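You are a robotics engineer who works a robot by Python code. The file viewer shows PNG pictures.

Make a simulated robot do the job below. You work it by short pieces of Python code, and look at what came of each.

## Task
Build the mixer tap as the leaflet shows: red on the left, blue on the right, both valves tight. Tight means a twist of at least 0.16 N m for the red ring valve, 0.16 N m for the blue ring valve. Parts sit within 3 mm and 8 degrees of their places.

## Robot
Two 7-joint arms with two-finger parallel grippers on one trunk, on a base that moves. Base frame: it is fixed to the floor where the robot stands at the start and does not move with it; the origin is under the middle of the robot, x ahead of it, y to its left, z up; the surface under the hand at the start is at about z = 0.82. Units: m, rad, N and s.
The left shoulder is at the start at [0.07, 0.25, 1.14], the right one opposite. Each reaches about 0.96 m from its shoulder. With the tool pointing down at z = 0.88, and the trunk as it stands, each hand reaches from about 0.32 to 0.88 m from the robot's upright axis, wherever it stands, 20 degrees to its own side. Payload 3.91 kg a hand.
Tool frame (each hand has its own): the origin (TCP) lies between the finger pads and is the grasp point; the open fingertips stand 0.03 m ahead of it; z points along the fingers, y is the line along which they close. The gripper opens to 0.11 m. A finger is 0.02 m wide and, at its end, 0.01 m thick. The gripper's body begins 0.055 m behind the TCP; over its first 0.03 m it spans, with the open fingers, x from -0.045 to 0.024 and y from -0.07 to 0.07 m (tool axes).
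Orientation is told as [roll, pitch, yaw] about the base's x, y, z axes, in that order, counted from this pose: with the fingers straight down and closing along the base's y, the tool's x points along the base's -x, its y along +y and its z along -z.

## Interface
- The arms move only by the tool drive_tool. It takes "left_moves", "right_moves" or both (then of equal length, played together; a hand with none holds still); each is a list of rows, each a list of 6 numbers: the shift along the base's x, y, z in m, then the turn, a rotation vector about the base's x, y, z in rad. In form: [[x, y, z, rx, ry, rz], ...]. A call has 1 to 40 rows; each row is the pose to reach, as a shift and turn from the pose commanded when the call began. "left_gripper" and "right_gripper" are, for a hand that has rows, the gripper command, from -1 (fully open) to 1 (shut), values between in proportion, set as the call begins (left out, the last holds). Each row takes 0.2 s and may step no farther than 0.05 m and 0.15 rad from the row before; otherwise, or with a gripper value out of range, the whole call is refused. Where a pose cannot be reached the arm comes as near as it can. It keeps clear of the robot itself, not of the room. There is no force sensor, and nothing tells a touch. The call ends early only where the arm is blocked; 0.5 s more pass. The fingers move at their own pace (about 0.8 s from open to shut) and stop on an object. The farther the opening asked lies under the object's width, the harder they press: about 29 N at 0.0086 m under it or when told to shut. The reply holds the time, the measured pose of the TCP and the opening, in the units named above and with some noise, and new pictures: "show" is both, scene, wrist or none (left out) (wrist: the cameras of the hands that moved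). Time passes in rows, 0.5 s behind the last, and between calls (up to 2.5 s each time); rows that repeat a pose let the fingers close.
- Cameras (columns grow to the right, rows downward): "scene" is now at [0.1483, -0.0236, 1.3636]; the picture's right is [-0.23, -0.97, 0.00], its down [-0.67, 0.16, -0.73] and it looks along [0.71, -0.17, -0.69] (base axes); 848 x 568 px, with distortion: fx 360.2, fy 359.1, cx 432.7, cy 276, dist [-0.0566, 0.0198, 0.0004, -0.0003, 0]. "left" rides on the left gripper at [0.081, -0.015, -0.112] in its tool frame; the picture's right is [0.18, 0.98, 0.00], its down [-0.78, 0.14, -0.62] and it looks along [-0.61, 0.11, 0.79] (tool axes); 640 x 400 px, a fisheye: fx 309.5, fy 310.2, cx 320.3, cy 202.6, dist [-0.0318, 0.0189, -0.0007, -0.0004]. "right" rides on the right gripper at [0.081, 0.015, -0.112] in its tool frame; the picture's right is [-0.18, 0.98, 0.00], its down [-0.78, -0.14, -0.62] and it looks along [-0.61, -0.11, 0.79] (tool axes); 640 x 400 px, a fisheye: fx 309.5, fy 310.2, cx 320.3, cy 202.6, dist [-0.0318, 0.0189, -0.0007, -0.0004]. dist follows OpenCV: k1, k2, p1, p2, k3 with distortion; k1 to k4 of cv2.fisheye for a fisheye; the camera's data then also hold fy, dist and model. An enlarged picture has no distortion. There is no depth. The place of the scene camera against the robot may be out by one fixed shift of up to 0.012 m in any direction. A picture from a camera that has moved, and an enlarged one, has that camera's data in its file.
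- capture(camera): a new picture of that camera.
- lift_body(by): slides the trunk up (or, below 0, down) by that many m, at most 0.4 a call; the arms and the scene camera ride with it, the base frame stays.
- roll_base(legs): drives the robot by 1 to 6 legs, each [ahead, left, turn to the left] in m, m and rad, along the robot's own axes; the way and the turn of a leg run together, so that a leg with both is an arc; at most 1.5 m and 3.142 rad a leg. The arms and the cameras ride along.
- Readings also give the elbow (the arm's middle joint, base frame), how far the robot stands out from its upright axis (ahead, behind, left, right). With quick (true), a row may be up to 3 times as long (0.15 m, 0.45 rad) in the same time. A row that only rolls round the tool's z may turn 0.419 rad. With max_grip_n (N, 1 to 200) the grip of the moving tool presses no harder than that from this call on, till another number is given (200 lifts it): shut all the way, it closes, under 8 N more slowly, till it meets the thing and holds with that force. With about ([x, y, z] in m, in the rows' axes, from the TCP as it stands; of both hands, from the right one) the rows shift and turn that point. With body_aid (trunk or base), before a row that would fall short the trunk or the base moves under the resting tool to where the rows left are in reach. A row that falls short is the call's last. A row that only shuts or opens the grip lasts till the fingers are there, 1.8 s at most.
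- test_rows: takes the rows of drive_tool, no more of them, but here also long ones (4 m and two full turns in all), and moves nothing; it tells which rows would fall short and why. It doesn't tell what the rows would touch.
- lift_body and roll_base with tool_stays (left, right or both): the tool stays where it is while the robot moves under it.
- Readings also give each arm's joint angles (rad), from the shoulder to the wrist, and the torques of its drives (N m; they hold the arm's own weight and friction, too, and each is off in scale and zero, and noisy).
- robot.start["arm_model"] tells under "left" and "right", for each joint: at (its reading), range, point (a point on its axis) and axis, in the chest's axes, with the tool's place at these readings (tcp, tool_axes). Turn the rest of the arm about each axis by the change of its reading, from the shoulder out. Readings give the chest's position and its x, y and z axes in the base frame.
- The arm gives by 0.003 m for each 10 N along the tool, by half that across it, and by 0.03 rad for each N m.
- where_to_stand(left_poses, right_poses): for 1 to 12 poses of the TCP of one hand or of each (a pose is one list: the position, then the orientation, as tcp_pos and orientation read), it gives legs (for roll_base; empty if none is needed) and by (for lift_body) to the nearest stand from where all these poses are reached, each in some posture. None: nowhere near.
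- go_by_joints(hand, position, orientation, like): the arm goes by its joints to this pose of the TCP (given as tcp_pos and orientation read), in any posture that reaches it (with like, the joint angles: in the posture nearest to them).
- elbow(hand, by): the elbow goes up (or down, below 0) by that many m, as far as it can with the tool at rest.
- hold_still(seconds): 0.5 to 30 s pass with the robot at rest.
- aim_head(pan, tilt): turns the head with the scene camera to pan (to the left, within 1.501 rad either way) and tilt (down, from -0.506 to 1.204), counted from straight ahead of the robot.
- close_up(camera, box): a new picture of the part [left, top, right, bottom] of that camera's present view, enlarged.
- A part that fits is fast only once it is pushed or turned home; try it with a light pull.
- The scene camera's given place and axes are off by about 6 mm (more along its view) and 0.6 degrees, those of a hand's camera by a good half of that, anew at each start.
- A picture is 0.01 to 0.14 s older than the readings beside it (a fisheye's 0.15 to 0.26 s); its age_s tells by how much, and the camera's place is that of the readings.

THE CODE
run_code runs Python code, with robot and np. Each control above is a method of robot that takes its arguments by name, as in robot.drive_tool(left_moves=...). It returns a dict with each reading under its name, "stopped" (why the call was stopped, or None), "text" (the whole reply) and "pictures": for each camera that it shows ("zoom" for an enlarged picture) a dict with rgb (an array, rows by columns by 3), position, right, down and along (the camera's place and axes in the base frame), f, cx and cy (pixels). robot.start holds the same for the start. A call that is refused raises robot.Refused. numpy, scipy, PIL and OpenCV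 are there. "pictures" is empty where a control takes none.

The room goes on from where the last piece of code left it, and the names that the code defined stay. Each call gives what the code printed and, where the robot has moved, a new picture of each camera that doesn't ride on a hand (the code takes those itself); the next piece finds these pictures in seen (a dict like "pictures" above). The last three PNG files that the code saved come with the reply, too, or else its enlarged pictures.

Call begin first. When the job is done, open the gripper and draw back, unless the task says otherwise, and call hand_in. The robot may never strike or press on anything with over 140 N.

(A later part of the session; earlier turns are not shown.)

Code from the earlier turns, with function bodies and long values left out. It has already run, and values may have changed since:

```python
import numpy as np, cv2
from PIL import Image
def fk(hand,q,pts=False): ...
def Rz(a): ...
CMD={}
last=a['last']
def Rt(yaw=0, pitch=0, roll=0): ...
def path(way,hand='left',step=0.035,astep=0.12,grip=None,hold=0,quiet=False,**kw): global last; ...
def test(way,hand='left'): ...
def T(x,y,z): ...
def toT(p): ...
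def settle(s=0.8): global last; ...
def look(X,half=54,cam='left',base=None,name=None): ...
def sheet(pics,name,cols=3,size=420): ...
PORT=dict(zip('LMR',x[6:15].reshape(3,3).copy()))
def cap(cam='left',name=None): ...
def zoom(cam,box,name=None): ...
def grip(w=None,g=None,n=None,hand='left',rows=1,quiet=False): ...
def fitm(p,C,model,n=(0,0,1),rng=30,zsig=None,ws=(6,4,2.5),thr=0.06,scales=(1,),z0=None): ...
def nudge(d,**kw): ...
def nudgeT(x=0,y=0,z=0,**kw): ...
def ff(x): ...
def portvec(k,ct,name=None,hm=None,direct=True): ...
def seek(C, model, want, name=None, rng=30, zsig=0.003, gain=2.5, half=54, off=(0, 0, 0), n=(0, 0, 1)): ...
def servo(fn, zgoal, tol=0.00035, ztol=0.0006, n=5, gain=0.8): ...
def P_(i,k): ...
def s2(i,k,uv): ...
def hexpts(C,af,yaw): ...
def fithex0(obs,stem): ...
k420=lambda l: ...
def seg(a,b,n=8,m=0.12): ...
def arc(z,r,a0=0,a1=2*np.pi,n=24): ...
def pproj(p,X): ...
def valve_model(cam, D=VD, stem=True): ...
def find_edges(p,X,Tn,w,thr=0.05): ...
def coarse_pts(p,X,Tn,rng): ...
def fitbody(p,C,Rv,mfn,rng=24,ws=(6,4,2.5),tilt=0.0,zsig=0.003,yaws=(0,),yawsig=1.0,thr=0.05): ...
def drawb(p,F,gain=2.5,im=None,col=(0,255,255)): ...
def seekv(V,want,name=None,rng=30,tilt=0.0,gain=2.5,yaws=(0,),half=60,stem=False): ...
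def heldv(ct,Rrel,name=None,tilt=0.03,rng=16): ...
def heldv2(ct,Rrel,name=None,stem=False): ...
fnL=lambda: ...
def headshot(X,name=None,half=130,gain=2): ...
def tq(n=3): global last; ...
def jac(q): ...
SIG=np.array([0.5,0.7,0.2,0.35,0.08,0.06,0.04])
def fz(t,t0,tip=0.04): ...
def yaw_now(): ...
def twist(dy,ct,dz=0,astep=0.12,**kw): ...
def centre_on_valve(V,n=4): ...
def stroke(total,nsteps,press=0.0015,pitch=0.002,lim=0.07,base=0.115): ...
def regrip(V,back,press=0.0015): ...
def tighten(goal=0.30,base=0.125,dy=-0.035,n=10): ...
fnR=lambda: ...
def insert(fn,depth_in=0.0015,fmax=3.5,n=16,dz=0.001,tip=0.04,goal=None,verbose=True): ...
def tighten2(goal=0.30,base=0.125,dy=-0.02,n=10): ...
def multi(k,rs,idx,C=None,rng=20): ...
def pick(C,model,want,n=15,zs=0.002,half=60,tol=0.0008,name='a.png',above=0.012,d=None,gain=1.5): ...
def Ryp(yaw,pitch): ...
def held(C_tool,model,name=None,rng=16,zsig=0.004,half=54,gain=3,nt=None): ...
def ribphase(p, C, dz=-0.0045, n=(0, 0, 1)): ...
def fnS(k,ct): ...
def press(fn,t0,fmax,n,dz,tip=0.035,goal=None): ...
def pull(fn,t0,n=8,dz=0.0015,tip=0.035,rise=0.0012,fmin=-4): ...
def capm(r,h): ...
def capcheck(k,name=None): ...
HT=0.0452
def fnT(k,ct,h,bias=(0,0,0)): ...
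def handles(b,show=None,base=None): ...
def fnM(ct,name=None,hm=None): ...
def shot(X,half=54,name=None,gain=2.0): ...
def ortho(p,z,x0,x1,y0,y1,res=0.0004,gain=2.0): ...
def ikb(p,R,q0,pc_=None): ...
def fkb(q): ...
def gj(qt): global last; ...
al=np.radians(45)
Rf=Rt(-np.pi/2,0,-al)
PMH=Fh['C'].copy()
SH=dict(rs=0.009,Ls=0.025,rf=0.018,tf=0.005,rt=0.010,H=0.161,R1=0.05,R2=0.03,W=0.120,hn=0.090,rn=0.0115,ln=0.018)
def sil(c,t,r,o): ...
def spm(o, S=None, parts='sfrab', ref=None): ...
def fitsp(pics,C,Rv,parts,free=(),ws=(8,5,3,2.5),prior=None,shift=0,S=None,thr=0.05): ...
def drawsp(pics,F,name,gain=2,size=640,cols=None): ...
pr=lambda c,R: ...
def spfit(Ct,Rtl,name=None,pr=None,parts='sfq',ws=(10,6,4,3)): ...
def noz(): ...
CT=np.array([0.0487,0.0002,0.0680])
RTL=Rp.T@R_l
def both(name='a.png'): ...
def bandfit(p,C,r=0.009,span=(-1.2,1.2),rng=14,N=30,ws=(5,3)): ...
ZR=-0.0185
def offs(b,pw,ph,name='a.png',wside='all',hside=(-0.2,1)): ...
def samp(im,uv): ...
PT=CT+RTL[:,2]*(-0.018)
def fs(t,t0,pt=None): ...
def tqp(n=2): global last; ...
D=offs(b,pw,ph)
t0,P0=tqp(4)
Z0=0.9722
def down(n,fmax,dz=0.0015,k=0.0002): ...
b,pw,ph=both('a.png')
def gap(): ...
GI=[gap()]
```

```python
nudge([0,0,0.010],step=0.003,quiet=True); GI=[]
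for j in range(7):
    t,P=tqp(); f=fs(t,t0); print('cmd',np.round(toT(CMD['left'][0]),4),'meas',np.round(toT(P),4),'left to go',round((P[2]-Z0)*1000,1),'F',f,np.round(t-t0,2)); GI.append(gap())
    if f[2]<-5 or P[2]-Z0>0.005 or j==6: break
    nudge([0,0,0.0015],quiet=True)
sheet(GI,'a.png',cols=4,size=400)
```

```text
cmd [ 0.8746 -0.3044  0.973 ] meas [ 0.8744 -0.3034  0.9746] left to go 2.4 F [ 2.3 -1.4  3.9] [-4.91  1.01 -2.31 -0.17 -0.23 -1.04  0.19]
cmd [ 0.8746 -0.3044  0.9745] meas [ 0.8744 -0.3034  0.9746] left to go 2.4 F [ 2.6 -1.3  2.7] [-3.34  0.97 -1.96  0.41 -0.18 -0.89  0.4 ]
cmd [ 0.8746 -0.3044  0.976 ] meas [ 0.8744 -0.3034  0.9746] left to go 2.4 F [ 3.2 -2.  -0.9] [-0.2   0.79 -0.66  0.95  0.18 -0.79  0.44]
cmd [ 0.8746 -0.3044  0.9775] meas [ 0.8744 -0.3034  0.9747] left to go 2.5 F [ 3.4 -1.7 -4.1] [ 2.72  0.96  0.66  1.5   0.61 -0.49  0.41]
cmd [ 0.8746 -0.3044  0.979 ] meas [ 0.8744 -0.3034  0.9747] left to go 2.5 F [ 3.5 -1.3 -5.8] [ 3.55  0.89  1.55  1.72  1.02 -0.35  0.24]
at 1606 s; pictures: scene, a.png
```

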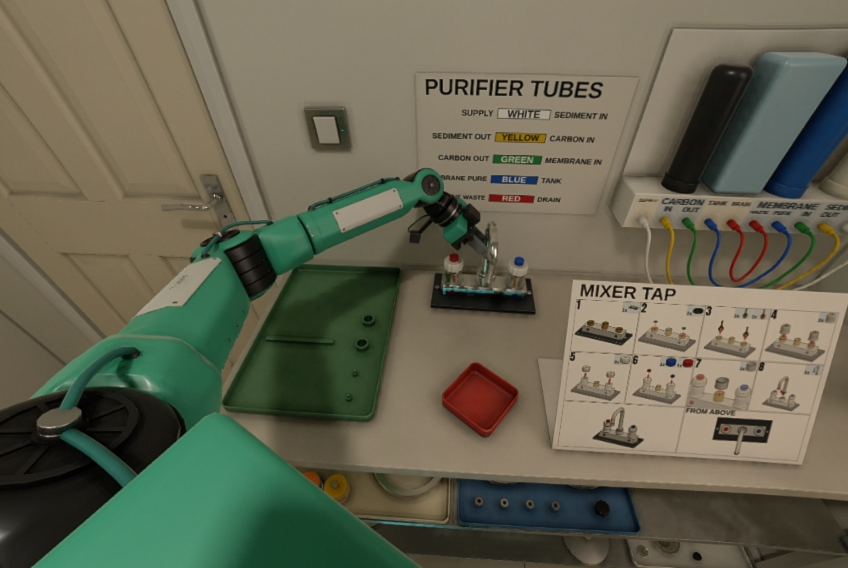

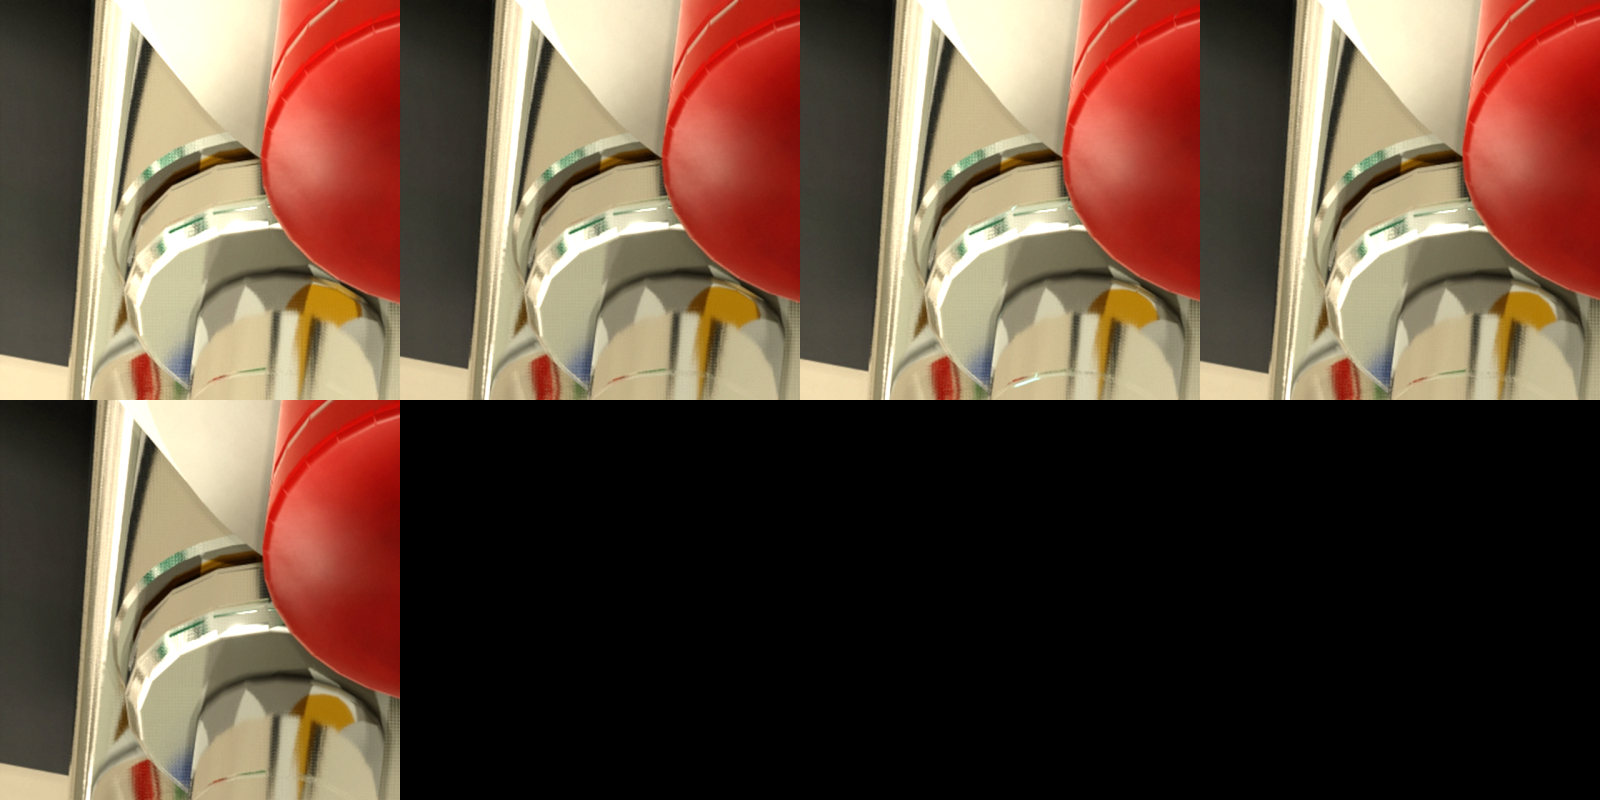

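```python
nudge([0,0,-0.0045],quiet=True); t,P=tqp(); print(fs(t,t0))
h0=zoom('scene',[415,195,557,290]); c0=last['chest position']
grip(0.036); settle(1.0)
h1=zoom('scene',[415,195,557,290]); print(c0,last['chest position'])
sheet([np.clip(np.asarray(h['rgb'])[:,150:718]*1.7,0,255) for h in (h0,h1)],'a.png',cols=2,size=760)
b=cap('left','b.png')
```

```text
[2.3 0.4 3.3]
left t=1608.4 pos=[ 0.8091 -0.45    0.974 ] err_mm=[ 0.3  1.  -0.5] rerr=[-0.001 -0.001  0.005] w=0.0361 q=[1.094, 0.815, -1.068, 1.267, 1.81, -1.052, -0.904] tq=[33.44, 5.98, 8.08, 2.15, 0.43, 0.42, 0.08] chest_z=1.2274 
[0.0354, -0.2546, 1.2275] [0.0352, -0.2547, 1.2274]
at 1609 s; pictures: scene, a.png, b.png
```

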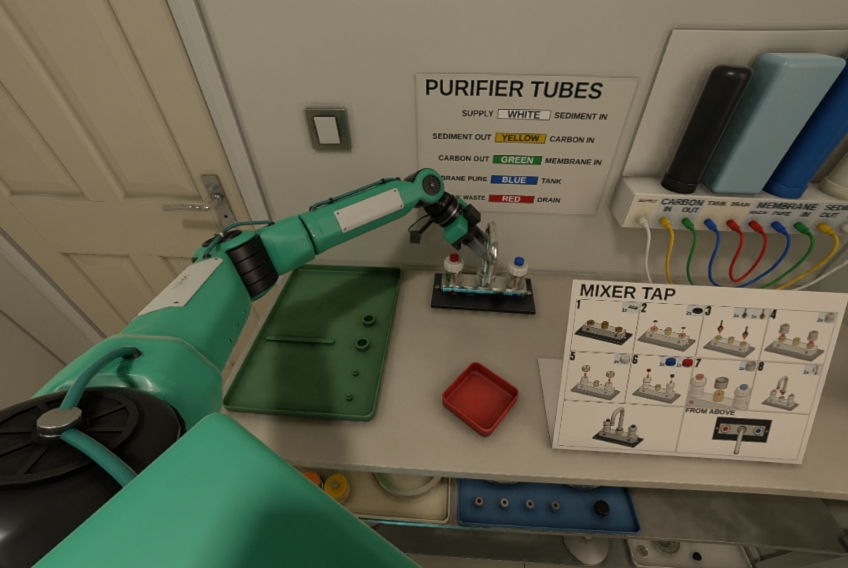

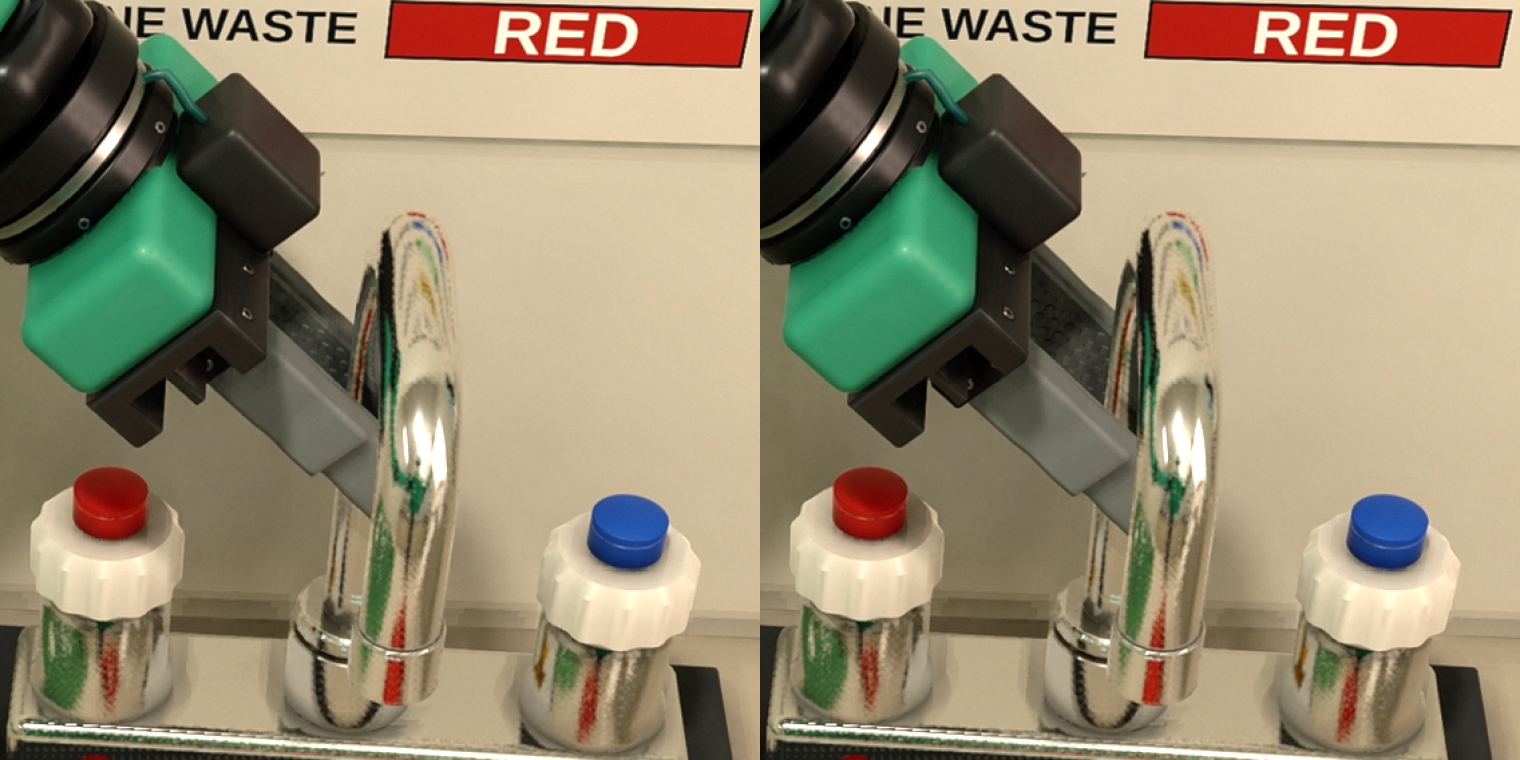

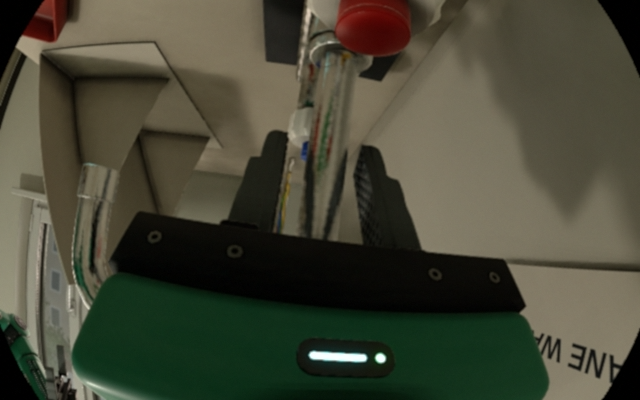

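```python
t0,P0=tqp(4); print(np.round(toT(P0),4))
grip(g=1,n=8,quiet=True); settle(1.5); grip(g=1,n=25,quiet=True); settle(1.0); GI=[]
for j in range(7):
    t,P=tqp(); f=fs(t,t0); print('cmd',np.round(toT(CMD['left'][0]),4),'meas',np.round(toT(P),4),'F',f,np.round(t-t0,2)); GI.append(gap())
    if f[2]<-8 or P[2]-P0[2]>0.003 or j==6: break
    nudge([0,0,0.0015],quiet=True)
sheet([GI[0],GI[-1]],'a.png',cols=2,size=500)
```

```text
[ 0.875  -0.3031  0.9743]
cmd [ 0.8746 -0.3044  0.9745] meas [ 0.876  -0.3053  0.976 ] F [ 2.7 -0.7 -0.3] [-2.25  0.35 -0.29  0.1   0.56 -0.68  0.03]
cmd [ 0.8746 -0.3044  0.976 ] meas [ 0.876  -0.3053  0.9761] F [ 3.  -0.8 -3.4] [ 1.93  0.44  0.63  1.06  0.68 -0.35  0.35]
cmd [ 0.8746 -0.3044  0.9775] meas [ 0.876  -0.3053  0.9761] F [ 3.3 -1.1 -5.4] [ 3.06  0.3   1.56  1.13  1.06 -0.35  0.12]
cmd [ 0.8746 -0.3044  0.979 ] meas [ 0.876  -0.3053  0.9761] F [  0.8   1.  -10.7] [ 9.55 -0.67  4.4   0.88  1.44  1.01  0.14]
at 1621 s; pictures: scene, a.png
```

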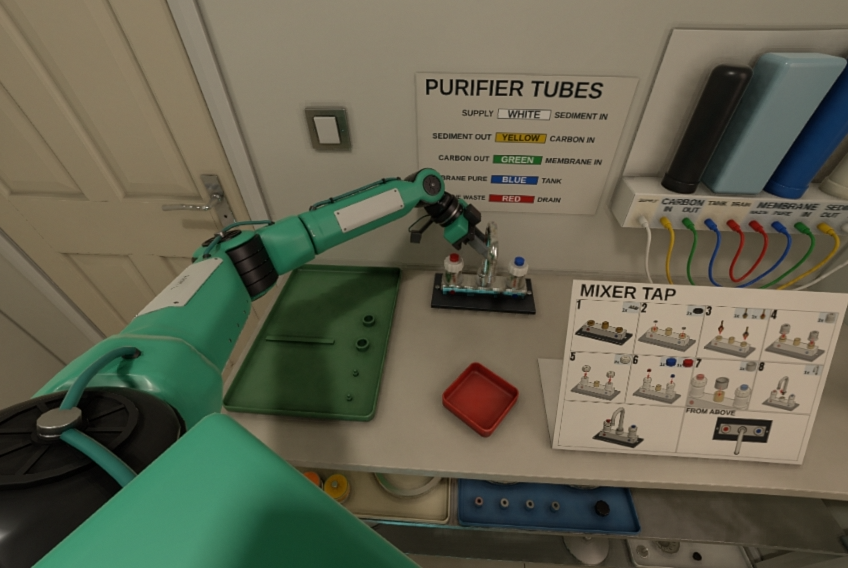

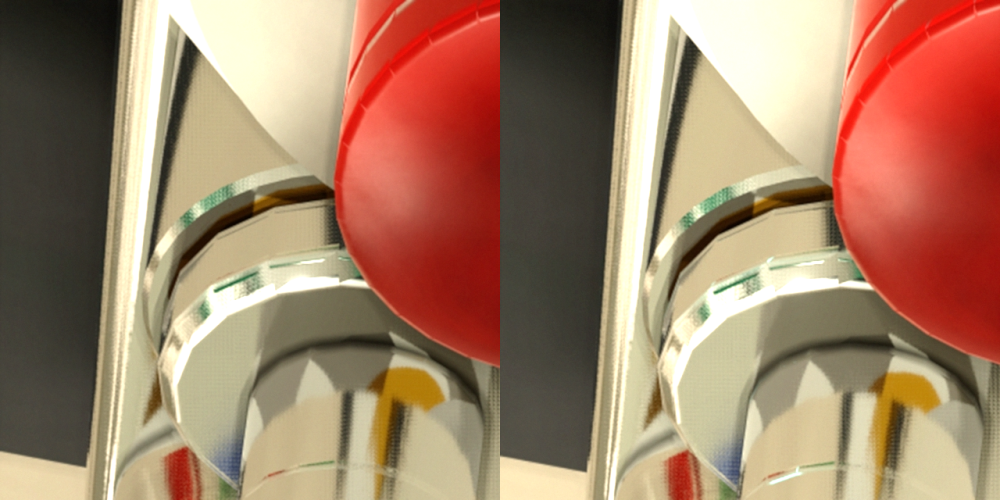

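```python
nudge([0,0,-0.0035],quiet=True)
grip(0.040,quiet=True); settle(1.0)
nudge(-Rf[:,2]*0.03,step=0.008,quiet=True); nudge(-Rf[:,2]*0.06,step=0.02); settle(1.0)
b=cap('left','a.png')
p=zoom('scene',[400,190,570,318]); Image.fromarray(np.clip(np.asarray(p['rgb'])*1.6,0,255).astype(np.uint8)).save('b.png')
```

```text
left t=1625.8 pos=[ 0.8177 -0.3876  1.0406] err_mm=[-2.1  0.7  1.4] rerr=[0.004 0.002 0.003] w=0.0405 q=[1.148, 0.956, -1.031, 1.354, 1.88, -1.161, -0.887] tq=[30.83, 6.24, 8.26, 1.43, 0.43, 0.44, 0.1] chest_z=1.2264
at 1627 s; pictures: scene, a.png, b.png
```

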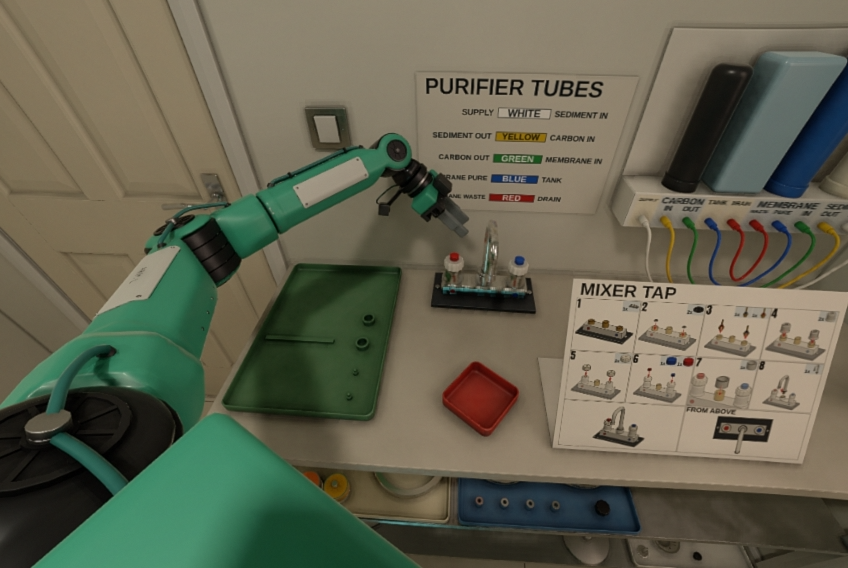

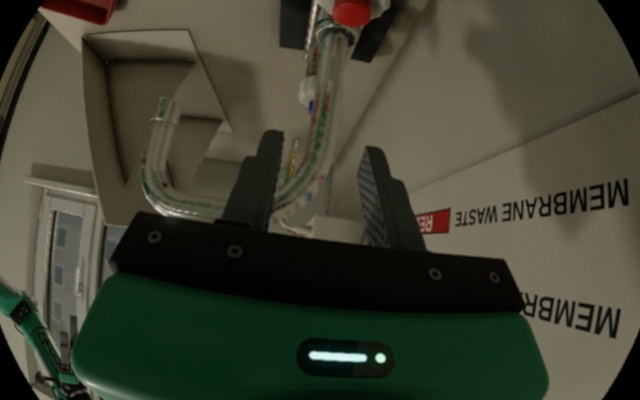

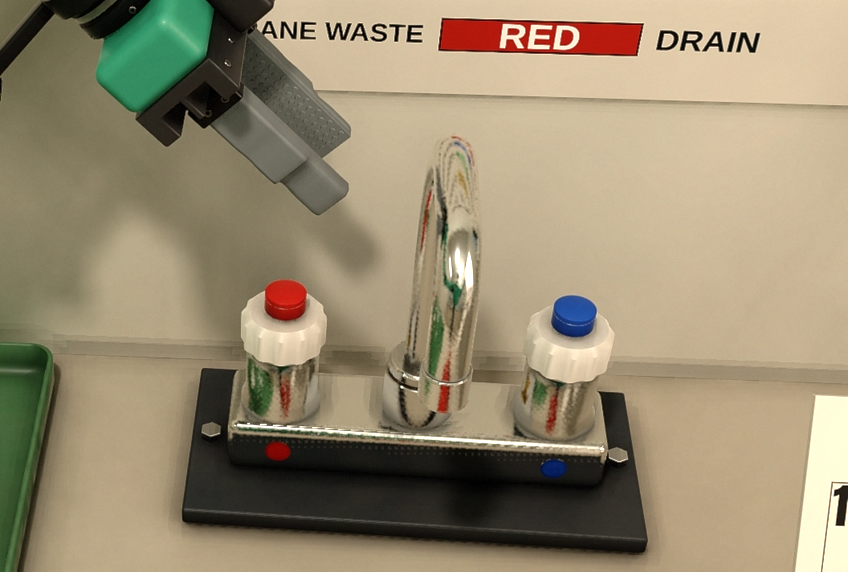

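```python
yv=-0.8; Rv_=Ryp(yv,-0.85); dv=T(np.cos(yv),np.sin(yv),0)
pv=PORT['M']*[1,1,0]-dv*0.15+[0,0,0.905]; print(toT(pv))
way=[(T(0.82,-0.19,1.05),Ryp(-1.3,-al)),(pv+[0,0,0.11],Rv_),(pv,Rv_)]
test(way)
path(way[:2],step=0.02,grip=-1,quiet=True); path(way[2:],step=0.015); settle(1.2)
b=cap('left','a.png')
p=look(PORT['M'],half=40,base=b); Image.fromarray(np.clip(np.asarray(p['rgb'])[::-1,::-1]*2.2,0,255).astype(np.uint8)).save('b.png')
p2=look(PORT['L']+[0,0,0.02],half=75,base=b); p3=look(PORT['R']+[0,0,0.02],half=54,base=b)
sheet([np.clip(np.asarray(x['rgb'])[::-1,::-1]*2.2,0,255) for x in (p2,p3)],'c.png',cols=2,size=640)
```

```text
[ 0.7723 -0.2077  0.905 ]
every row is in reach
left t=1631.1 pos=[ 0.7238 -0.3374  0.9056] err_mm=[-1.   0.7  0.6] rerr=[-0.    -0.003  0.003] w=0.1096 q=[0.775, 1.182, -1.155, 1.939, 0.661, -0.618, 0.702] tq=[20.51, 13.25, 7.83, 2.86, -0.4, 0.55, 0.13] chest_z=1.2287
at 1632 s; pictures: scene, a.png, b.png, c.png
```

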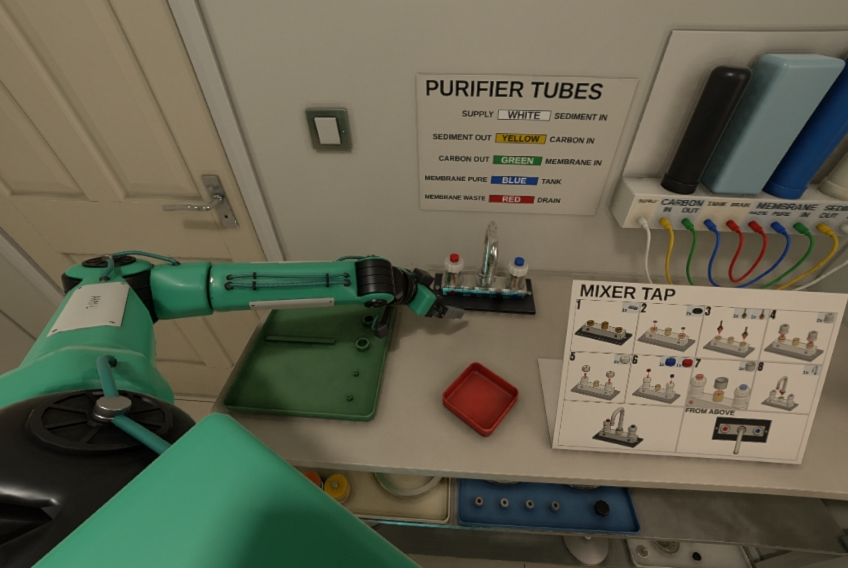

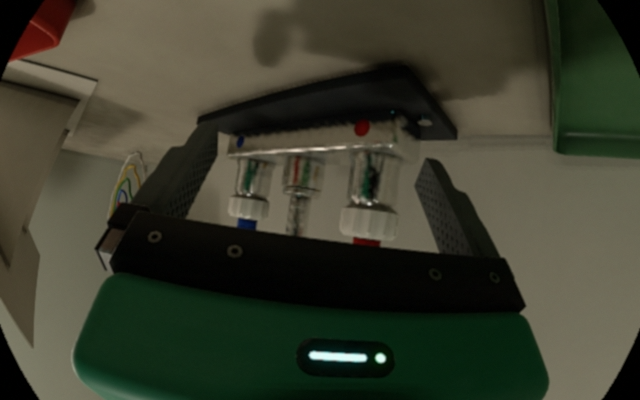

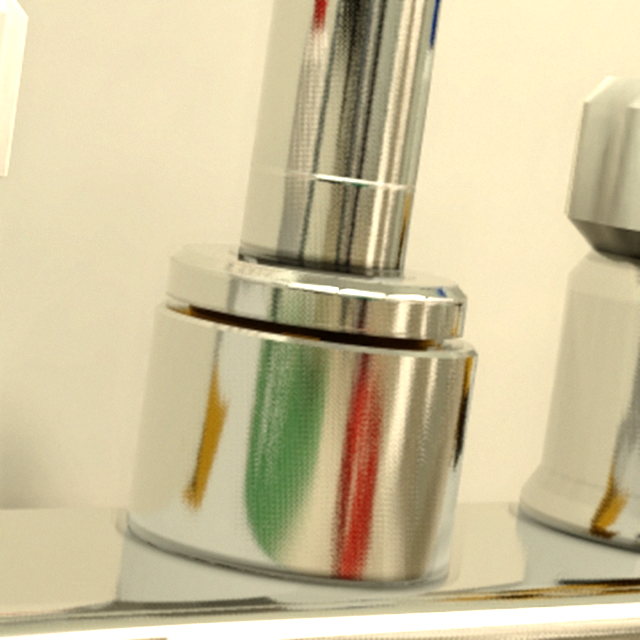

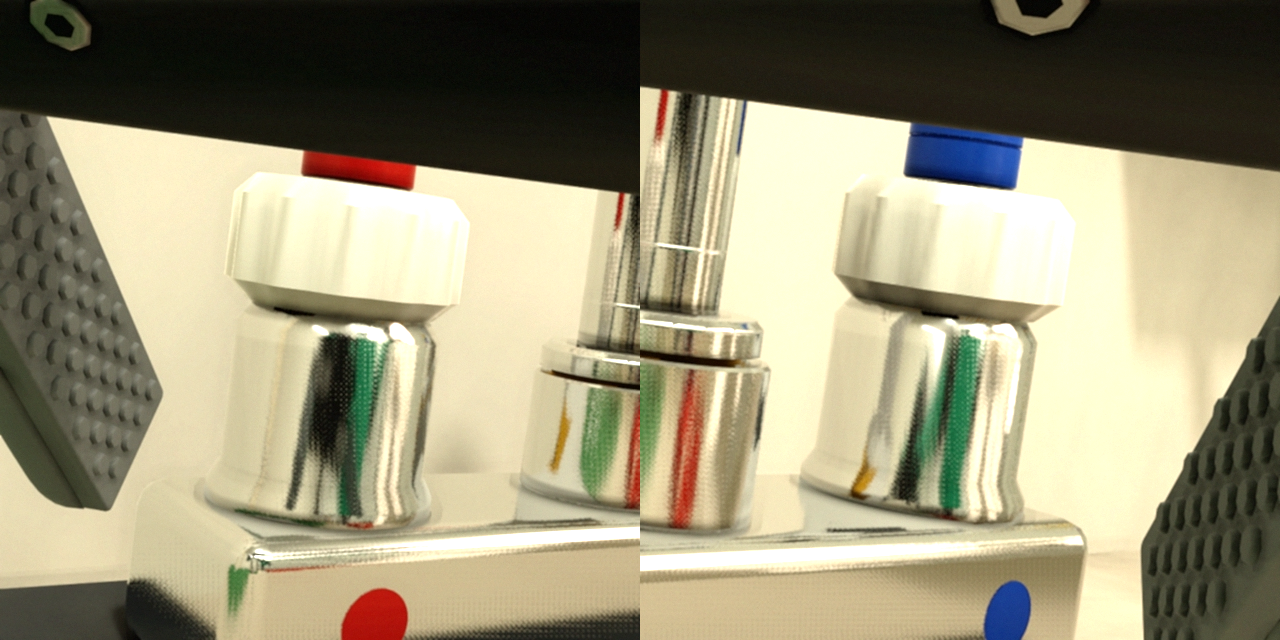

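```python
way=[(pv-dv*0.03+[0,0,0.12],Rv_),(T(0.62,-0.02,1.12),Ryp(-0.3,-0.3)),(T(0.58,0.06,1.12),Rt(0))]
test(way)
path(way,step=0.025); settle(1.5)
sc=cap('scene'); pz=zoom('scene',[400,200,570,318])
Hh=[fitm(pz,PMH-PORT['M']+PORT[k]+[0,0,HT+0.0112],[(0,0.0111,'all')],rng=14,zsig=0.0003,ws=(4,3,2)) for k in 'LR']
a=Hh[0]['C']-Hh[1]['C']; print('caps',toT(Hh[0]['C']),toT(Hh[1]['C']),'bar yaw deg',np.degrees(np.arctan2(-toT(a)[0],toT(a)[1])))
C0=(Hh[0]['C']+Hh[1]['C'])/2; C0[2]=0.8945
im=np.clip(np.asarray(pz['rgb'])*1.6,0,255).astype(np.uint8).copy()
for yw,col in ((0,(255,0,255)),(np.radians(8),(0,255,255)),(-np.radians(8),(0,255,255))):
    Rv=Rz(yw)@Rf@RTL; P,Tn=spm(Rv.T@(np.array(pz['position'])-C0),SH,'n' if yw else 'b'); im=drawb(pz,dict(X=C0+P@Rv.T),im=im,col=col)
Image.fromarray(im).save('a.png')
print(last['left_gripper_width'],last['right_gripper_width'],toT(np.array(last['left_tcp_pos'])))
```

```text
every row is in reach
left t=1636.6 pos=[ 0.5818 -0.0414  1.1206] err_mm=[ 0.2 -0.2  0.6] rerr=[-0.001  0.002 -0.   ] w=0.1096 q=[1.159, 1.88, -0.977, 2.285, 1.794, -1.639, 0.901] tq=[3.27, 8.14, 6.88, -2.65, -0.26, 0.03, 0.21] chest_z=1.228 
caps [ 0.8813 -0.2423  0.9379] [ 0.8823 -0.3925  0.9379] bar yaw deg 0.362420367334603
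0.1096 0.1099 [0.5799 0.06   1.1208]
at 1638 s; pictures: scene, a.png
```

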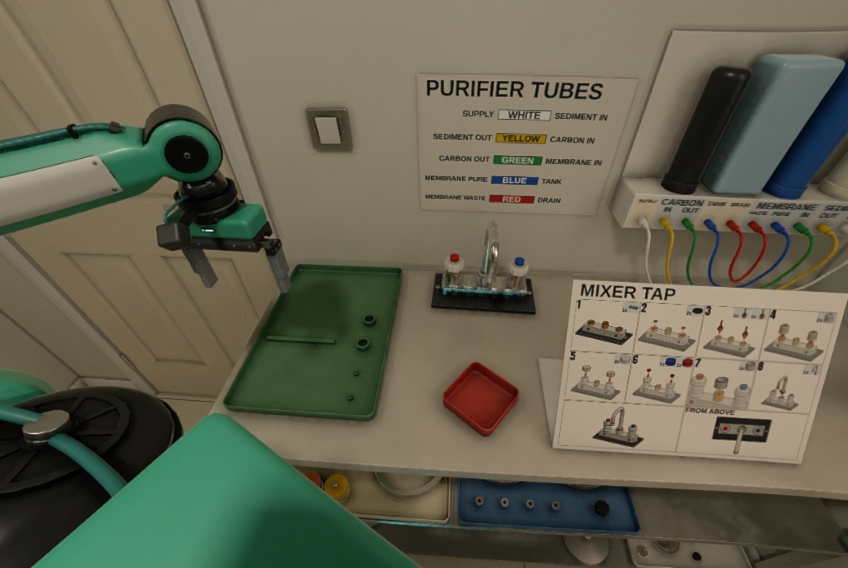

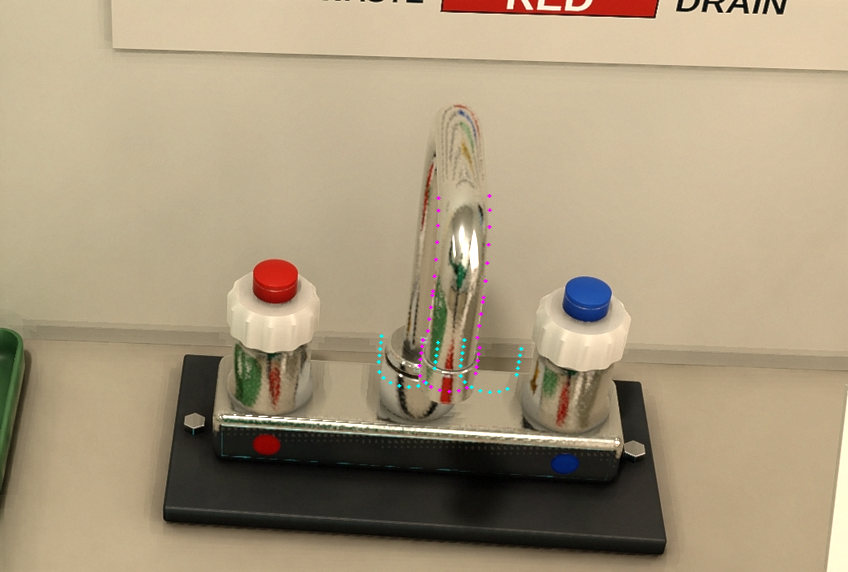

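Request:
hand_in()

```text
Handed in.
```

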